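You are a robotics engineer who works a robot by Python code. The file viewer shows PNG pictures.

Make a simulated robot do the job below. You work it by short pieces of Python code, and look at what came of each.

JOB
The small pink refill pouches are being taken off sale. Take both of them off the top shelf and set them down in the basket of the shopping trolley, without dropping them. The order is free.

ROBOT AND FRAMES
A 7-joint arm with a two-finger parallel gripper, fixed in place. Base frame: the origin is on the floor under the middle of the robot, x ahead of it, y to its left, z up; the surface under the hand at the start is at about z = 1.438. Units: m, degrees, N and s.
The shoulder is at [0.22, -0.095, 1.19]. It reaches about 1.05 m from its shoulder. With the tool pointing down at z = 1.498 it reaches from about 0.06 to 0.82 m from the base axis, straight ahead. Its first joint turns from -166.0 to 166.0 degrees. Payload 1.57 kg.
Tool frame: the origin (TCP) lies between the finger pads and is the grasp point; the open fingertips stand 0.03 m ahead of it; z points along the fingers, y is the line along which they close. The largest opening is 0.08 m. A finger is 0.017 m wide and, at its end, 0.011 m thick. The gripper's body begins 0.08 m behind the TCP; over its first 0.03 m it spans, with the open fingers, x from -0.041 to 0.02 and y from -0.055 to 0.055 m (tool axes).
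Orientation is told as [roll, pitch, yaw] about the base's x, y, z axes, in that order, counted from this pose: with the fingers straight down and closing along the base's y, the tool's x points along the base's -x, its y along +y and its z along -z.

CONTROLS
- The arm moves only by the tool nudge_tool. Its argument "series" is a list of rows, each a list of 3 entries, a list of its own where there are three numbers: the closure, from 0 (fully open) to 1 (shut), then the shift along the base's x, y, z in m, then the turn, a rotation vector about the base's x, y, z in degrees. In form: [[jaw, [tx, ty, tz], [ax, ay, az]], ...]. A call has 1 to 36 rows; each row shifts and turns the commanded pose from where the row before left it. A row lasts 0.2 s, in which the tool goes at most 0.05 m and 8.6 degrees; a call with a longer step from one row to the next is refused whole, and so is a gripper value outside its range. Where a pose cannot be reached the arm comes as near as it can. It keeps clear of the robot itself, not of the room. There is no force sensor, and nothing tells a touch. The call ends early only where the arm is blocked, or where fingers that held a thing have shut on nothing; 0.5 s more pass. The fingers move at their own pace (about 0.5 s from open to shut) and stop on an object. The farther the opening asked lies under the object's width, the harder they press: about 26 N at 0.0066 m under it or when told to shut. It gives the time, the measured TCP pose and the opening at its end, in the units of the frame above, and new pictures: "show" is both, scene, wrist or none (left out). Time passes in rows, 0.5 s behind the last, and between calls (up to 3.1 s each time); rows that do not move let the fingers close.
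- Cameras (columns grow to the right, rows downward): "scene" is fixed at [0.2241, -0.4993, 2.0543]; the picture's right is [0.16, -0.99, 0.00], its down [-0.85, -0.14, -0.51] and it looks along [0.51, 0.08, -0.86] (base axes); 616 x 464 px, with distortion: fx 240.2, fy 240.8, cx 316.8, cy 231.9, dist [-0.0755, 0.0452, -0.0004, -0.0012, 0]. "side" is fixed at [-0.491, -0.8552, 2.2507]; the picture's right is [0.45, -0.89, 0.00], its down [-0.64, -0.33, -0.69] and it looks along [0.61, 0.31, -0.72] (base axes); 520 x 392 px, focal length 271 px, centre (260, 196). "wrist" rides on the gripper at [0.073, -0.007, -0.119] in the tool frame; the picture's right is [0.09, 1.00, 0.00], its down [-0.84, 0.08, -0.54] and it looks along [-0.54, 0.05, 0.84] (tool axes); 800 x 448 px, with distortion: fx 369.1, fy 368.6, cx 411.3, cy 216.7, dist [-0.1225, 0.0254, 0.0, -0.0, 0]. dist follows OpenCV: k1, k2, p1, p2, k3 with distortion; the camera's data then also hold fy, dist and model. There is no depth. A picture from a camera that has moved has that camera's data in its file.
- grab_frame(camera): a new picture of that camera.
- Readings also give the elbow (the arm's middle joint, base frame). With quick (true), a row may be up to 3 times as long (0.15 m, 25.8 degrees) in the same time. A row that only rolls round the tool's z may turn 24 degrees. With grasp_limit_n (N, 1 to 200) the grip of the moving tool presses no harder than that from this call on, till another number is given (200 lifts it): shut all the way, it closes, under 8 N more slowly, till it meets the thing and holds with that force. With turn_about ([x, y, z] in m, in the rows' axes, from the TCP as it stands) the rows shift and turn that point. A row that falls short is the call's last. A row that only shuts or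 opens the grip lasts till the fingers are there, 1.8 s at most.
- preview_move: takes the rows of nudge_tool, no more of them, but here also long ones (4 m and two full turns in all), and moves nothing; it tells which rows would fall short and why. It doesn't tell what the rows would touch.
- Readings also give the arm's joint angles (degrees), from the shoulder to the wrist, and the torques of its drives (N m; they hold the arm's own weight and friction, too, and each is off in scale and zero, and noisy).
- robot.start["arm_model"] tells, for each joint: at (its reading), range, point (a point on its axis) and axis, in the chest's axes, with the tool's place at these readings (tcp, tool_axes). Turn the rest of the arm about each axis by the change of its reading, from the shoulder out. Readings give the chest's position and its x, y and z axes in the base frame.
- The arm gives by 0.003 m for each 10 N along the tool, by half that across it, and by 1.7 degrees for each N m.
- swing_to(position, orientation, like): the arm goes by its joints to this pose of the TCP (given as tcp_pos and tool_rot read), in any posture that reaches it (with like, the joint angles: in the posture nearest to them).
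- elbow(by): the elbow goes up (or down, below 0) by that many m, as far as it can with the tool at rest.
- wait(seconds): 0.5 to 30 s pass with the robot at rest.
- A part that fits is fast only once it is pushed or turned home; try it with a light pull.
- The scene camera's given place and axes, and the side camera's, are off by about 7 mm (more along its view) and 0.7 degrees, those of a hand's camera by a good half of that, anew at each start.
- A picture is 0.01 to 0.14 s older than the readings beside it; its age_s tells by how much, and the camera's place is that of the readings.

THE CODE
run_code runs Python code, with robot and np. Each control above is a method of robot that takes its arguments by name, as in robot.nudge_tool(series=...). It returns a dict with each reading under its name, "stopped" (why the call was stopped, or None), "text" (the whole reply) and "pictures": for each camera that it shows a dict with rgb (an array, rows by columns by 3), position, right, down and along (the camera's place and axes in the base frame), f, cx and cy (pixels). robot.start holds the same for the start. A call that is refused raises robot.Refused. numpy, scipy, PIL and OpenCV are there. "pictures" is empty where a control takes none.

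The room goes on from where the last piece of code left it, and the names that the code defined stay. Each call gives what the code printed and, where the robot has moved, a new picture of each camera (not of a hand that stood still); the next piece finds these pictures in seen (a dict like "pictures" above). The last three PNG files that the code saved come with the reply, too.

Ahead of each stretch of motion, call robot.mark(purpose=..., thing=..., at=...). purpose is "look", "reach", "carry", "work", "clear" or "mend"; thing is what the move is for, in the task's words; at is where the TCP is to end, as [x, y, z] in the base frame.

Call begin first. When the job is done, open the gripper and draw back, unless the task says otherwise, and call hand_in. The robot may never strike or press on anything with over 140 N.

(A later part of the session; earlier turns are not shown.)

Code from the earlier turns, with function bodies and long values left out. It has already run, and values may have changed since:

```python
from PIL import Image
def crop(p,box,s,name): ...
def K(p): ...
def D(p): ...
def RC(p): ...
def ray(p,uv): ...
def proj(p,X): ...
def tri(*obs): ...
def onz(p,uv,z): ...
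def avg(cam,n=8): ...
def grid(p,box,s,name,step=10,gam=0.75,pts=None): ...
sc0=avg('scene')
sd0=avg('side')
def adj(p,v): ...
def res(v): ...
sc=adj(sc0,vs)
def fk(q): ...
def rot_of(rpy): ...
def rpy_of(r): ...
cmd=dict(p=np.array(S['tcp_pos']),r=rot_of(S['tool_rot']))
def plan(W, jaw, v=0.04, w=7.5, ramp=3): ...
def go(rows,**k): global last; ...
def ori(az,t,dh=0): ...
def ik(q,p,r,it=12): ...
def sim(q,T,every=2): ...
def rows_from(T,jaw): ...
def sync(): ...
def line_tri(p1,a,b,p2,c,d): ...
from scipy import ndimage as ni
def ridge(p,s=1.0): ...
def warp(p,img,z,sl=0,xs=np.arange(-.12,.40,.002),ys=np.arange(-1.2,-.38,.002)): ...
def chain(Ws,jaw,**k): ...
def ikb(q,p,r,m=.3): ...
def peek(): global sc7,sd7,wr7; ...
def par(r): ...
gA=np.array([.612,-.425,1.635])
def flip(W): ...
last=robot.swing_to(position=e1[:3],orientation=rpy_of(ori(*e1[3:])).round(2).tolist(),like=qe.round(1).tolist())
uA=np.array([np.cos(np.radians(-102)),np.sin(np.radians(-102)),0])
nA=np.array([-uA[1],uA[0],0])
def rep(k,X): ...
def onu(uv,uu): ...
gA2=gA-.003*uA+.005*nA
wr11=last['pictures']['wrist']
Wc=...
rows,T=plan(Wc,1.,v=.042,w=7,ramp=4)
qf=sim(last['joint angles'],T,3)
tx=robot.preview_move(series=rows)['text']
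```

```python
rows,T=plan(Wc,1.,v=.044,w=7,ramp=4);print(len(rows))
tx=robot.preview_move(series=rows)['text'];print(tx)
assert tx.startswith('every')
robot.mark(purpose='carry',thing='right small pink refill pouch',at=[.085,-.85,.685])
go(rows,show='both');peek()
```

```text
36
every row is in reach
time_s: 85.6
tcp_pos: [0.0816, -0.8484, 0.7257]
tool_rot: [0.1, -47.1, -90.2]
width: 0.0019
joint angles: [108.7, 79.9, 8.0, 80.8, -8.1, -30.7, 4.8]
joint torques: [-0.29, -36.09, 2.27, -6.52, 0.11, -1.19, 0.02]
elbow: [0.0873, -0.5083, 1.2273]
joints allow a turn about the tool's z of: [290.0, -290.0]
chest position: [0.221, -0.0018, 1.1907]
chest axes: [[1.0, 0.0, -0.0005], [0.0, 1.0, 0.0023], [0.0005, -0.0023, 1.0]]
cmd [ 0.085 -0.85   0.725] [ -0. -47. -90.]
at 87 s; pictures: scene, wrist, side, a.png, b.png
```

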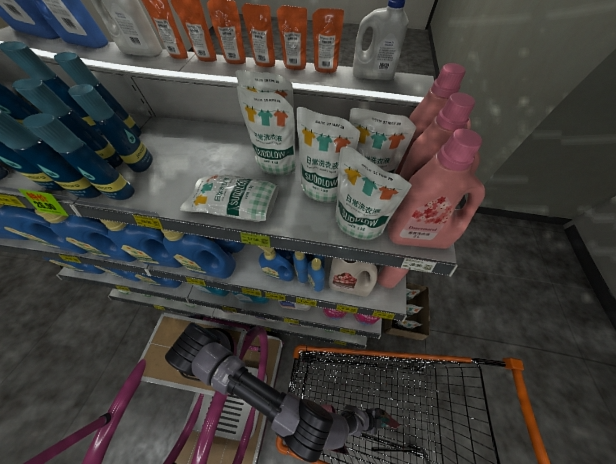

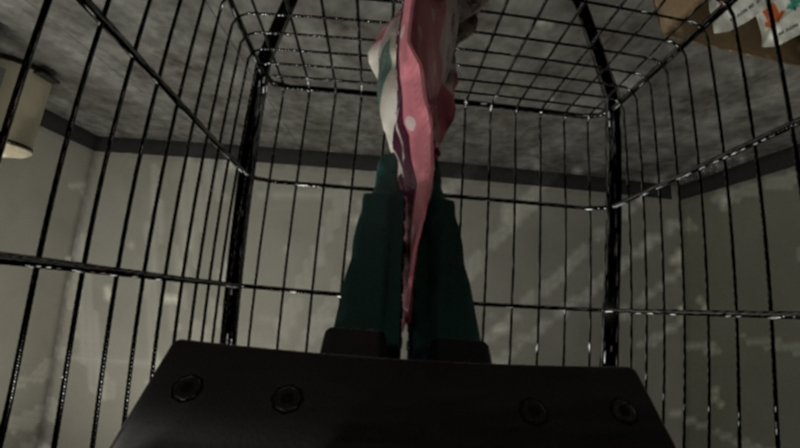

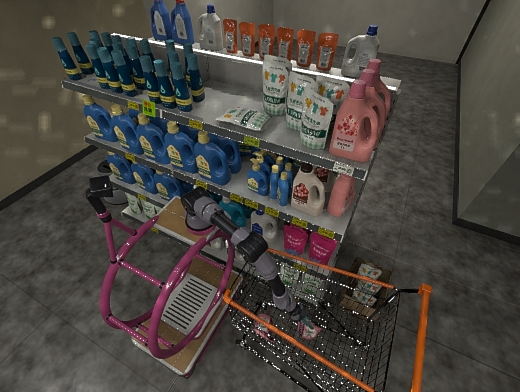

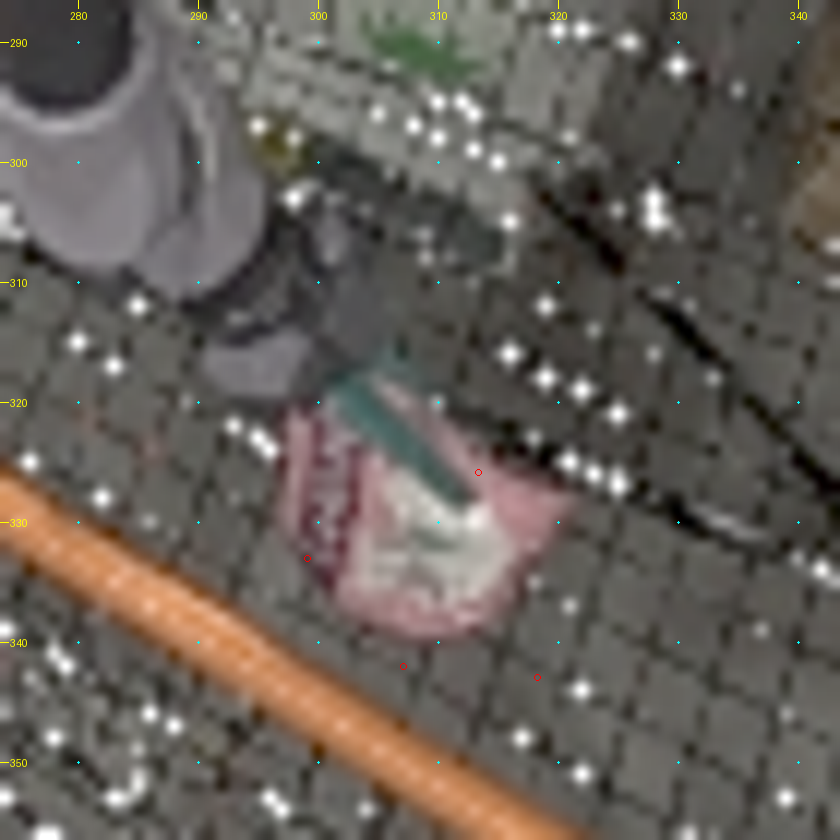

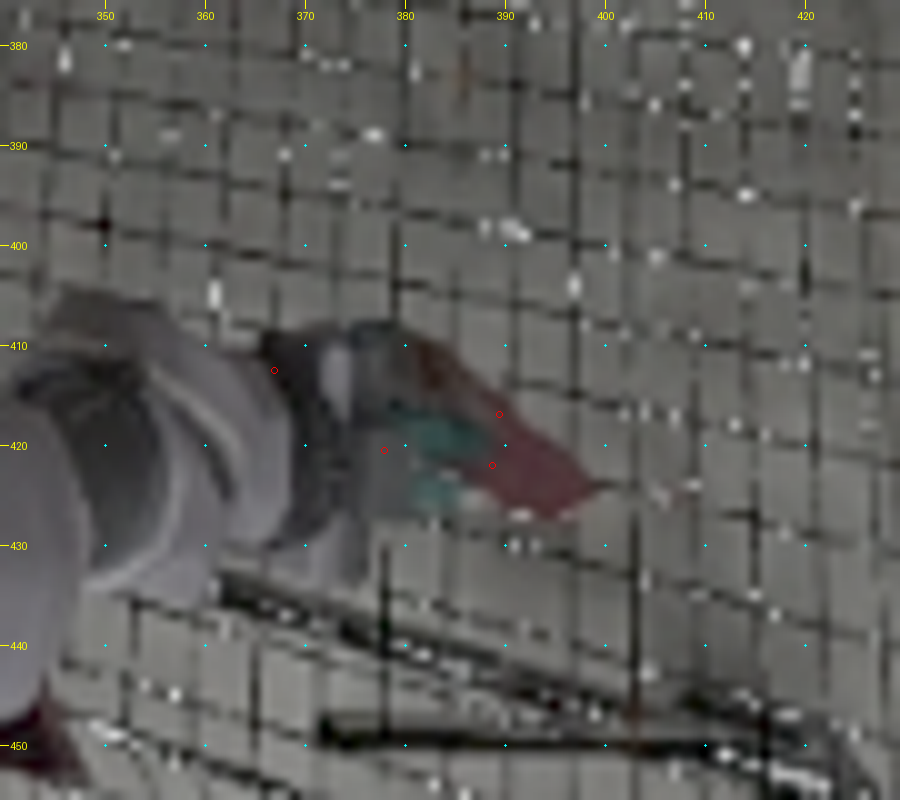

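```python
sync()
rows,T=plan([[*cmd['p'],89.8,47,-180],[cmd['p'][0],cmd['p'][1],.686,89.8,47.5,-180]],1.,v=.012,ramp=1)
go(rows,show='both');peek()
```

```text
time_s: 92.6
tcp_pos: [0.0811, -0.8513, 0.6849]
tool_rot: [0.0, -47.6, -90.3]
width: 0.0019
joint angles: [108.6, 85.2, 8.0, 75.8, -8.7, -31.5, 5.1]
joint torques: [-0.55, -35.48, 2.01, -6.04, -0.03, -1.08, 0.0]
elbow: [0.0848, -0.5144, 1.1857]
joints allow a turn about the tool's z of: [280.0, -280.0]
chest position: [0.221, -0.0018, 1.1907]
chest axes: [[1.0, 0.0, -0.0005], [0.0, 1.0, 0.0023], [0.0005, -0.0023, 1.0]]
cmd [ 0.0816 -0.8484  0.686 ] [  0.  -47.5 -90.2]
at 94 s; pictures: scene, wrist, side, a.png, b.png
```

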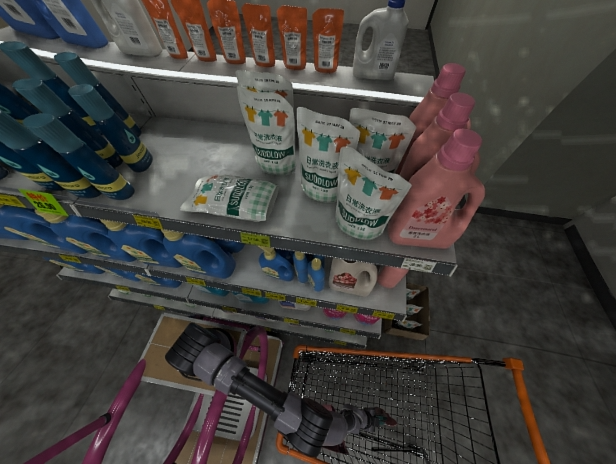

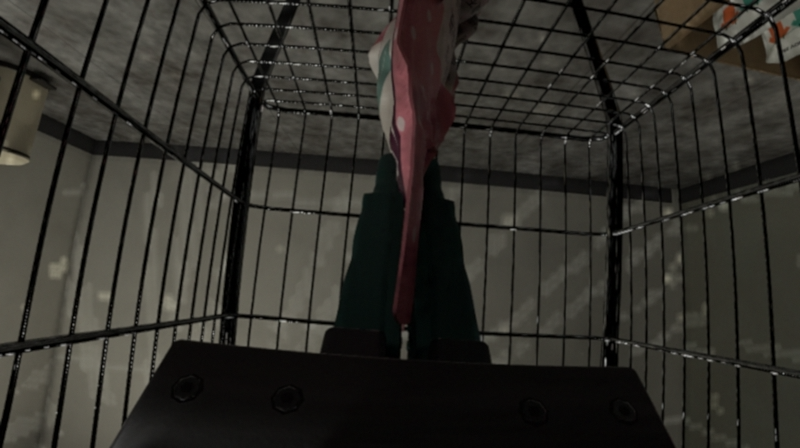

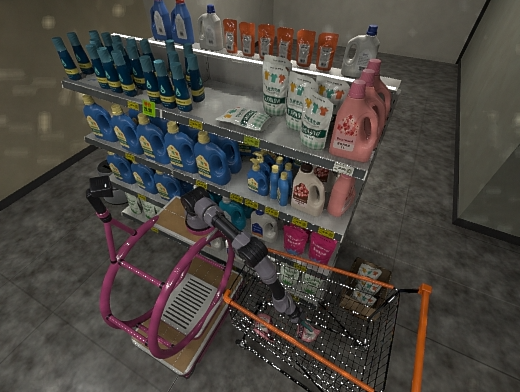

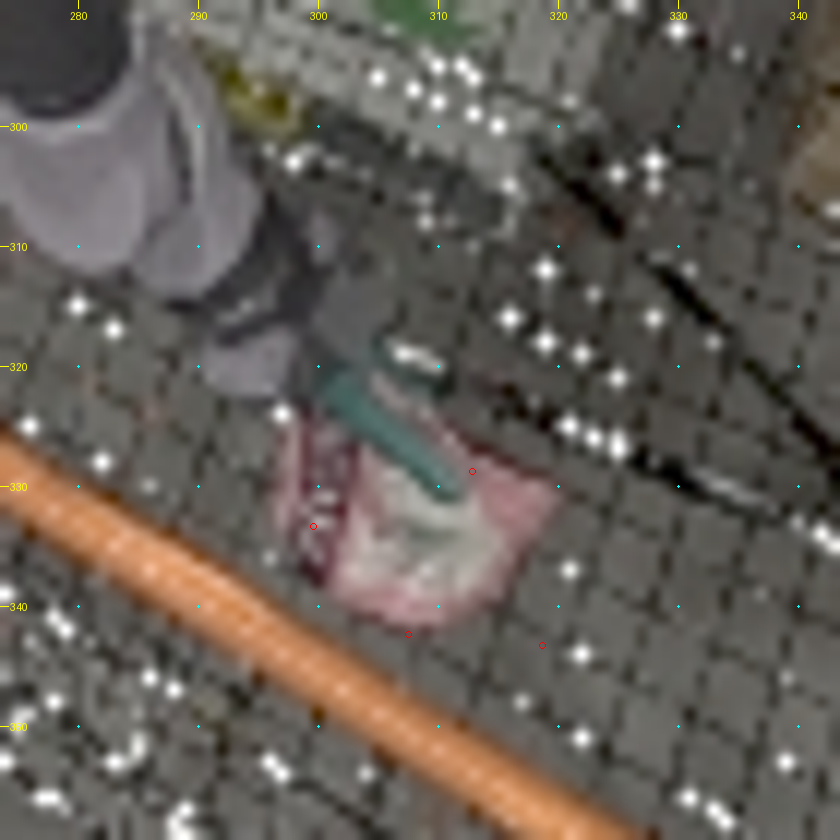

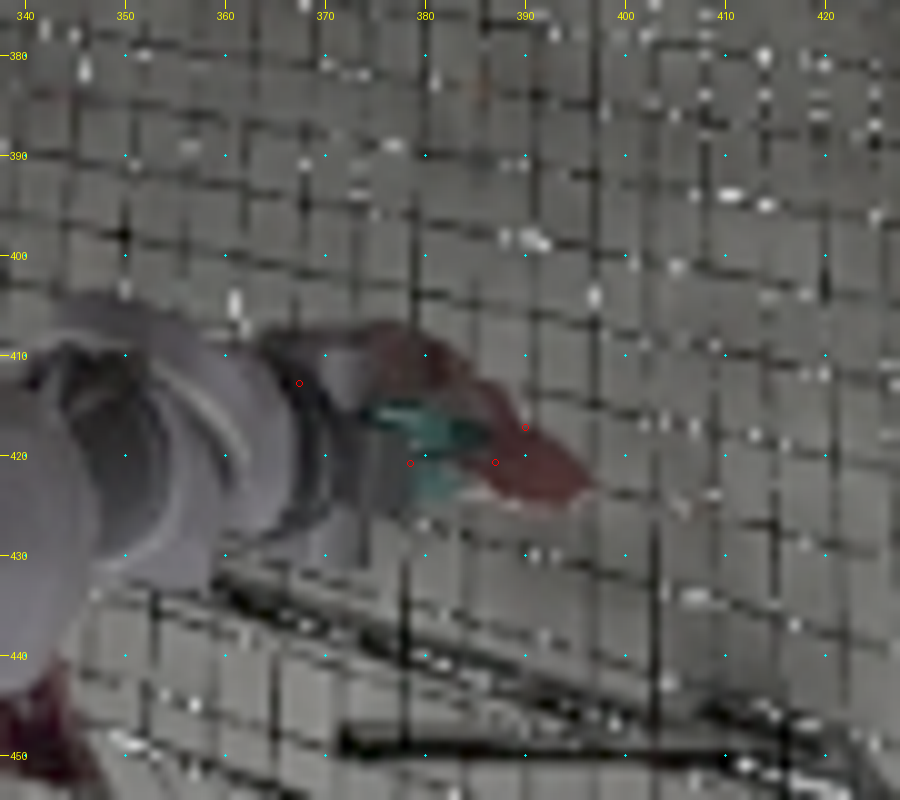

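```python
sync()
robot.mark(purpose='clear',thing='right small pink refill pouch',at=[.12,-.74,1.05])
go([[j,[0,0.001,dz],[0,0,0]] for j,dz in((.82,-.002),(.72,0),(.6,0),(.45,.001),(.3,.001),(.15,.001),(0.,.001))],show='both');peek()
```

```text
time_s: 97.1
tcp_pos: [0.0819, -0.8441, 0.6869]
tool_rot: [0.0, -47.5, -90.3]
width: 0.0799
joint angles: [108.5, 84.6, 7.7, 77.2, -8.0, -32.3, 5.0]
joint torques: [-0.07, -32.86, 1.65, -4.26, 0.15, -0.51, 0.07]
elbow: [0.0894, -0.5107, 1.1908]
joints allow a turn about the tool's z of: [280.0, -280.0]
chest position: [0.2209, -0.0015, 1.1907]
chest axes: [[1.0, 0.0, -0.0005], [0.0, 1.0, 0.0021], [0.0005, -0.0021, 1.0]]
cmd [ 0.0811 -0.8443  0.6869] [  0.  -47.6 -90.3]
at 98 s; pictures: scene, wrist, side, a.png, b.png
```

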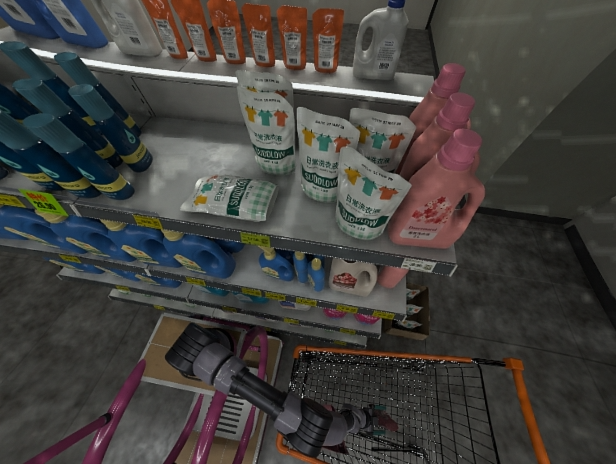

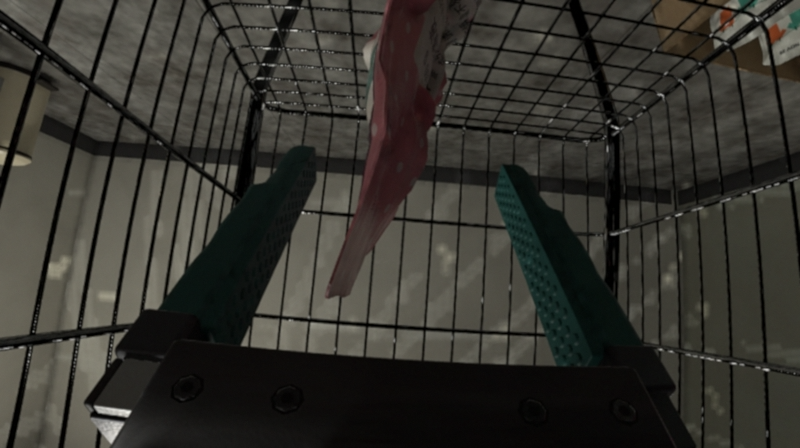

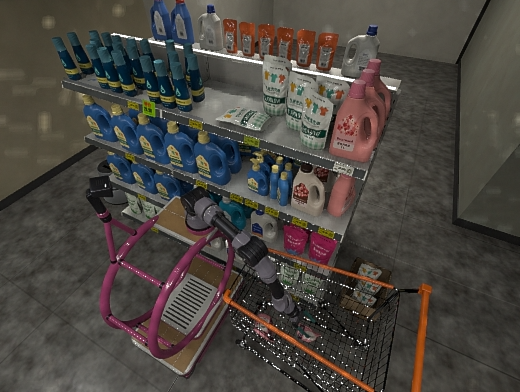

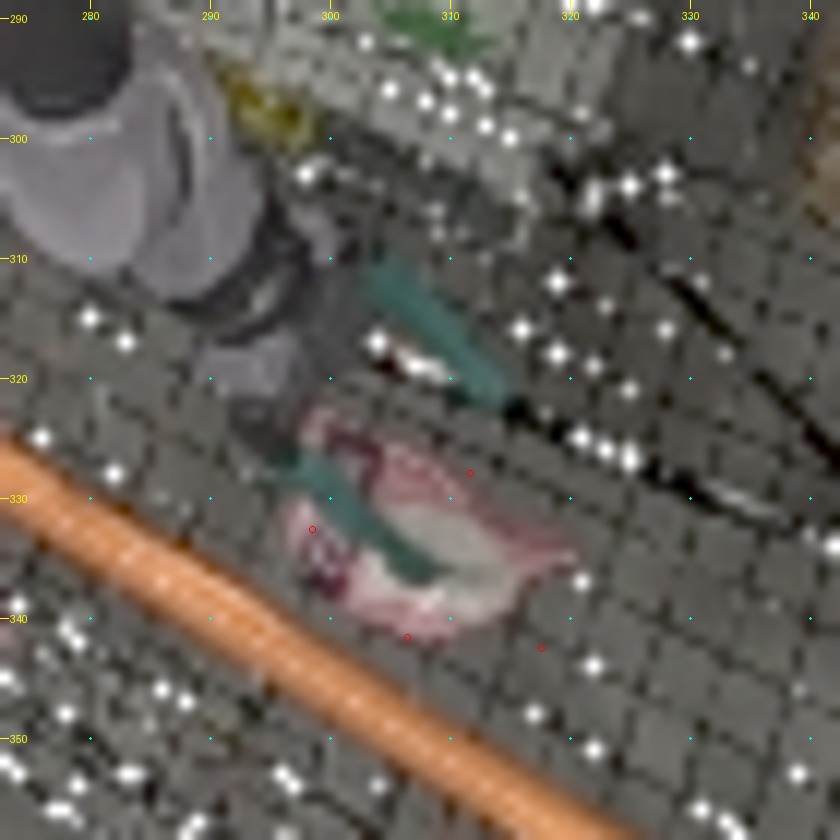

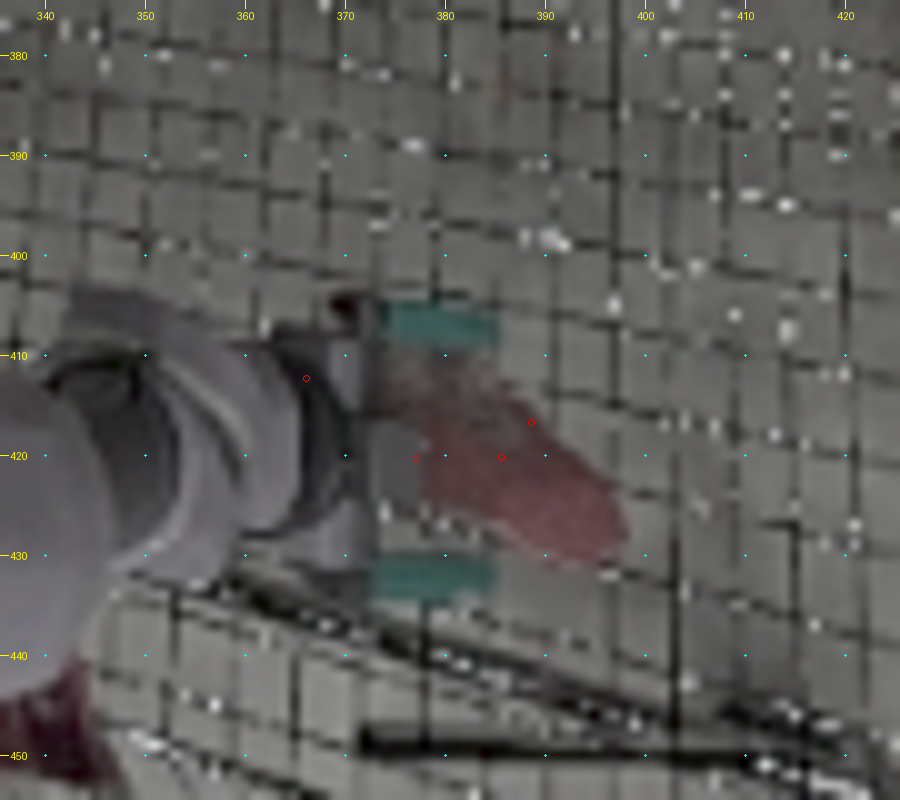

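```python
sync()
end=[.17,-.72,1.06]
robot.mark(purpose='clear',thing='right small pink refill pouch',at=end)
rows,T=plan([[*cmd['p'],89.7,47.5,-180],[.08,-.785,.765,90,47,-180],[*end,90,40,-180]],0.,v=.042,ramp=3)
go(rows,show='both')
scE=avg('scene',4);sdE=avg('side',4)
grid(scE,(260,330,560,464),5,'a.png',step=20,gam=.65)
grid(sdE,(210,230,440,392),6,'b.png',step=20,gam=.65)
d1=np.abs(scE['rgb']-sc0['rgb']).clip(0,85)*3;d2=np.abs(sdE['rgb']-sd0['rgb']).clip(0,85)*3
Image.fromarray(np.hstack([d1,np.pad(d2,((0,72),(0,0),(0,0)))]).astype(np.uint8)).resize((1704,696)).save('c.png')
def orange(p,box):
    a=np.array(p['rgb'],float)[box[1]:box[3],box[0]:box[2]];w=np.clip(a[...,0]-a[...,2]-30,0,None);return np.array(ni.center_of_mass(w))[::-1]+box[:2]
for box in((498,352,530,376),(510,385,560,455)):
    print('trolley handle shift',onz(sc,orange(scE,box),.99)-onz(sc,orange(sc0,box),.99))
```

```text
time_s: 101.2
tcp_pos: [0.1713, -0.7213, 1.0611]
tool_rot: [0.3, -40.0, -90.1]
width: 0.0799
joint angles: [102.0, 30.0, 7.4, 119.8, -3.1, -11.1, 2.1]
joint torques: [0.49, -21.63, 0.88, -6.71, 0.03, -0.5, 0.09]
elbow: [0.1729, -0.3429, 1.5441]
joints allow a turn about the tool's z of: [250.0, -350.0]
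chest position: [0.2209, -0.0023, 1.1893]
chest axes: [[1.0, 0.0, -0.0006], [0.0, 1.0, 0.0016], [0.0006, -0.0016, 1.0]]
cmd [ 0.17 -0.72  1.06] [ -0. -40. -90.]
trolley handle shift [-0.0001  0.0002  0.    ]
trolley handle shift [0.0015 0.0002 0.    ]
at 101 s; pictures: scene, wrist, side, a.png, b.png, c.png
```

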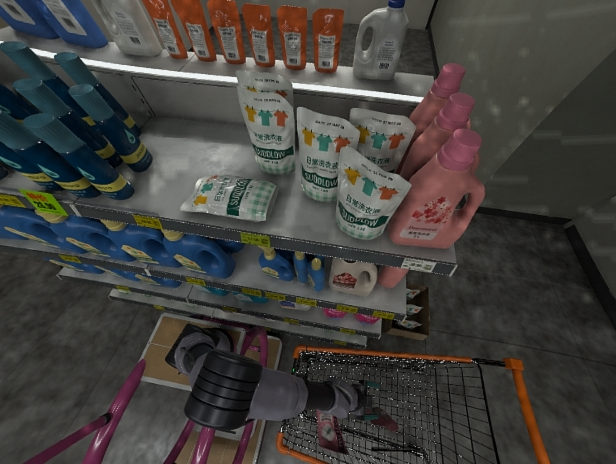

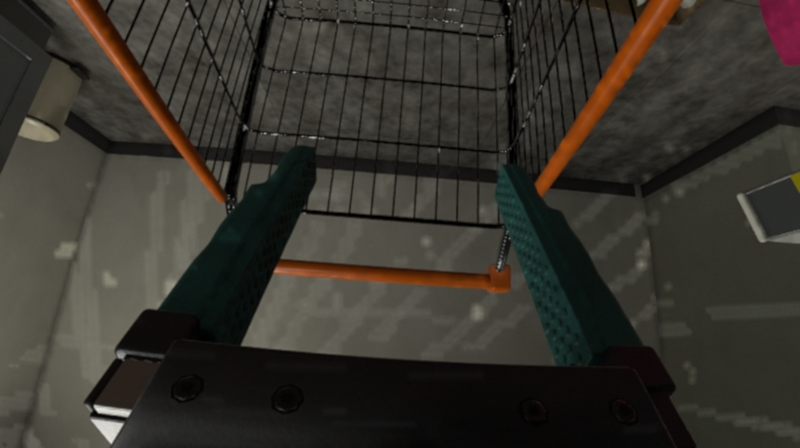

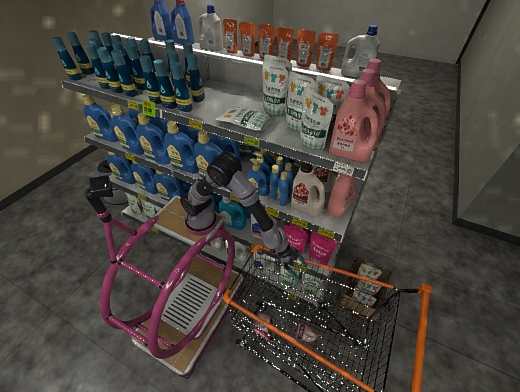

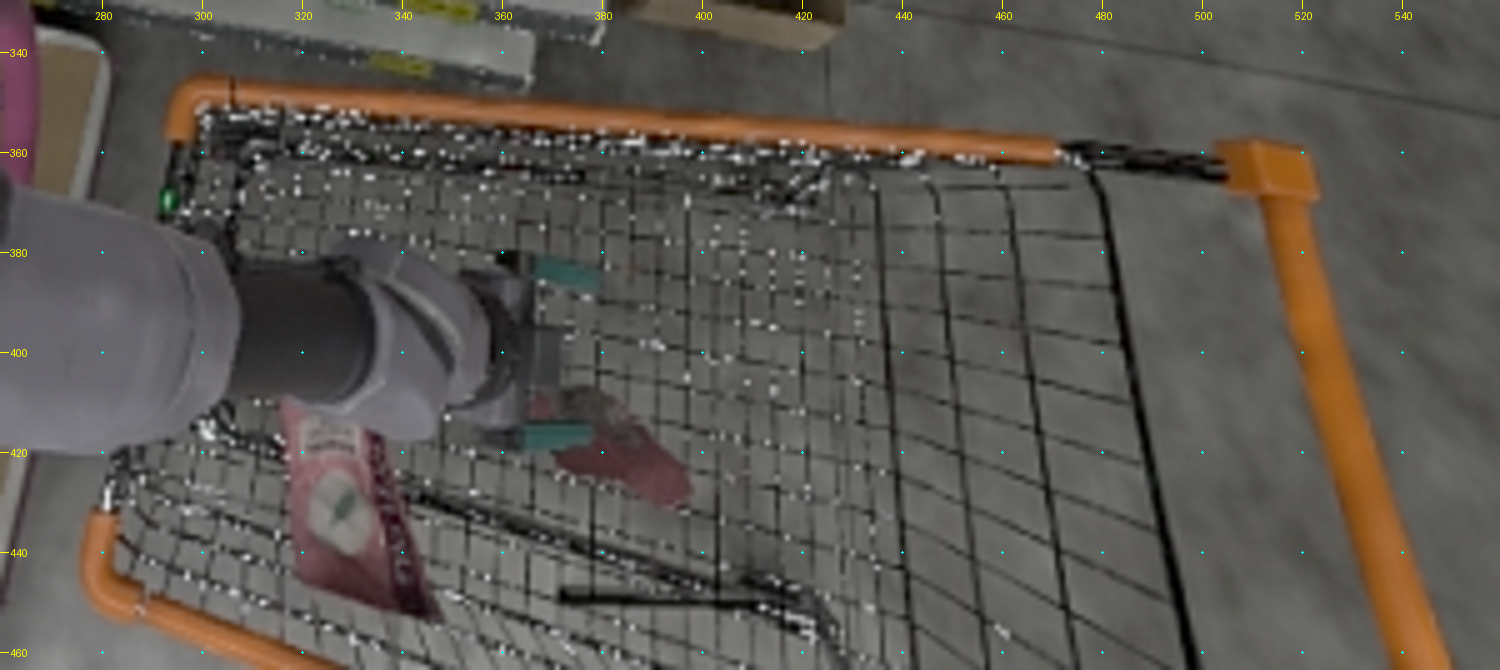

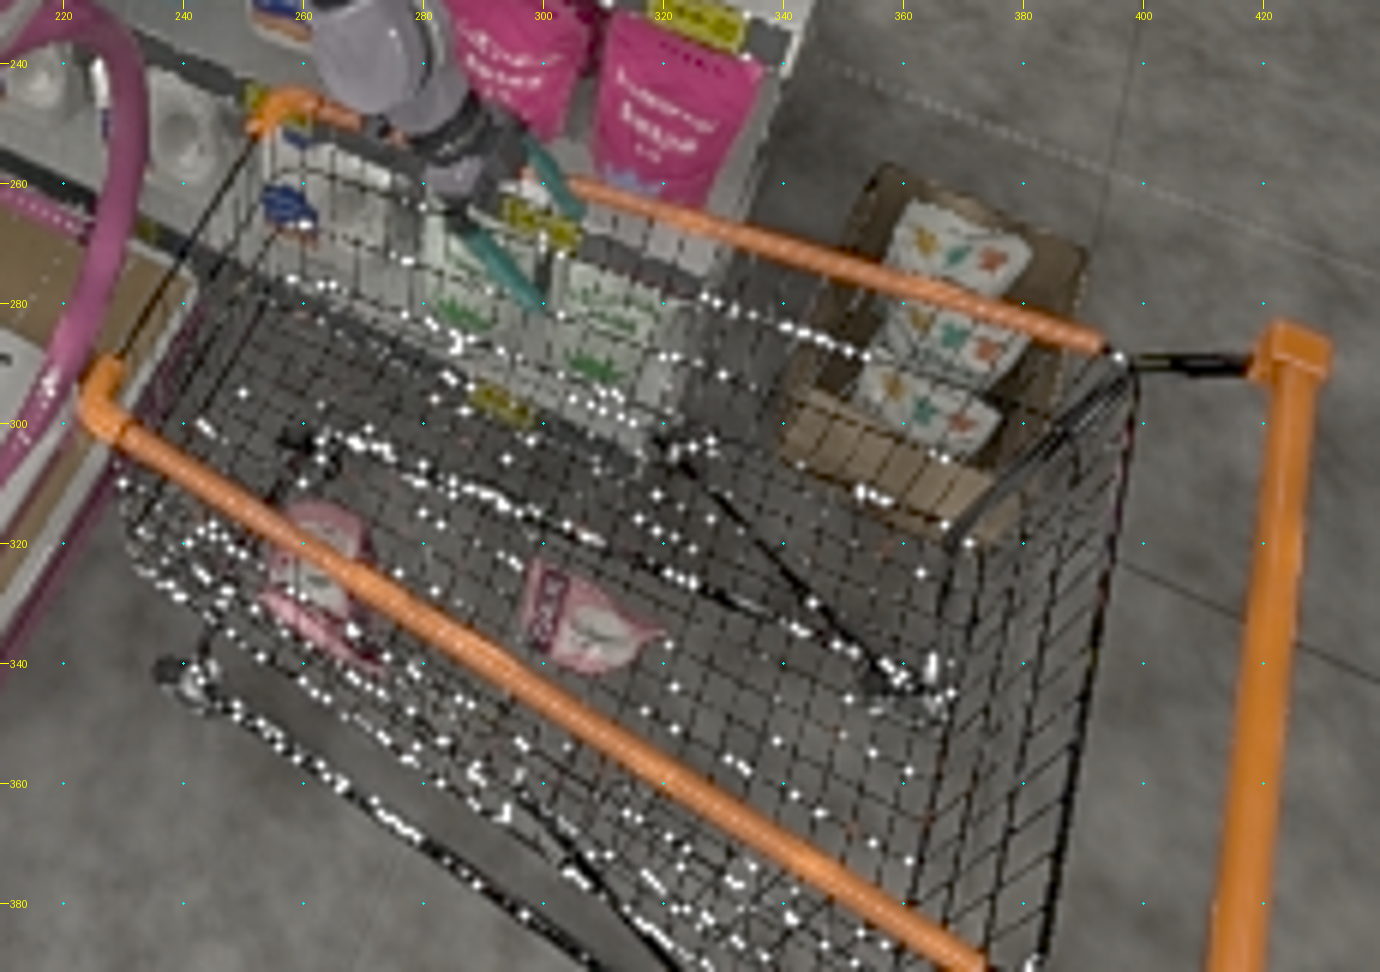

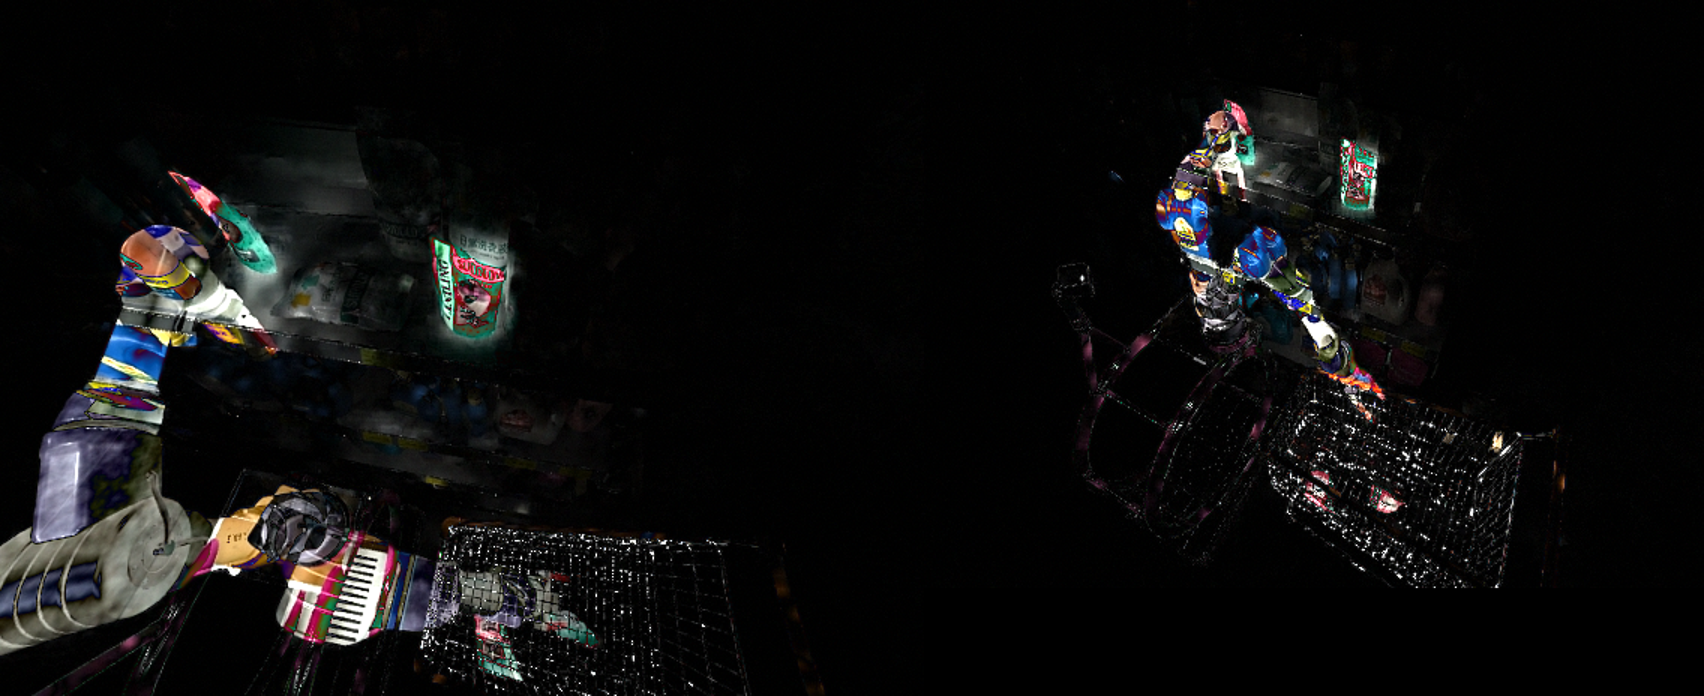

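Request:
hand_in()

```text
Handed in.
```

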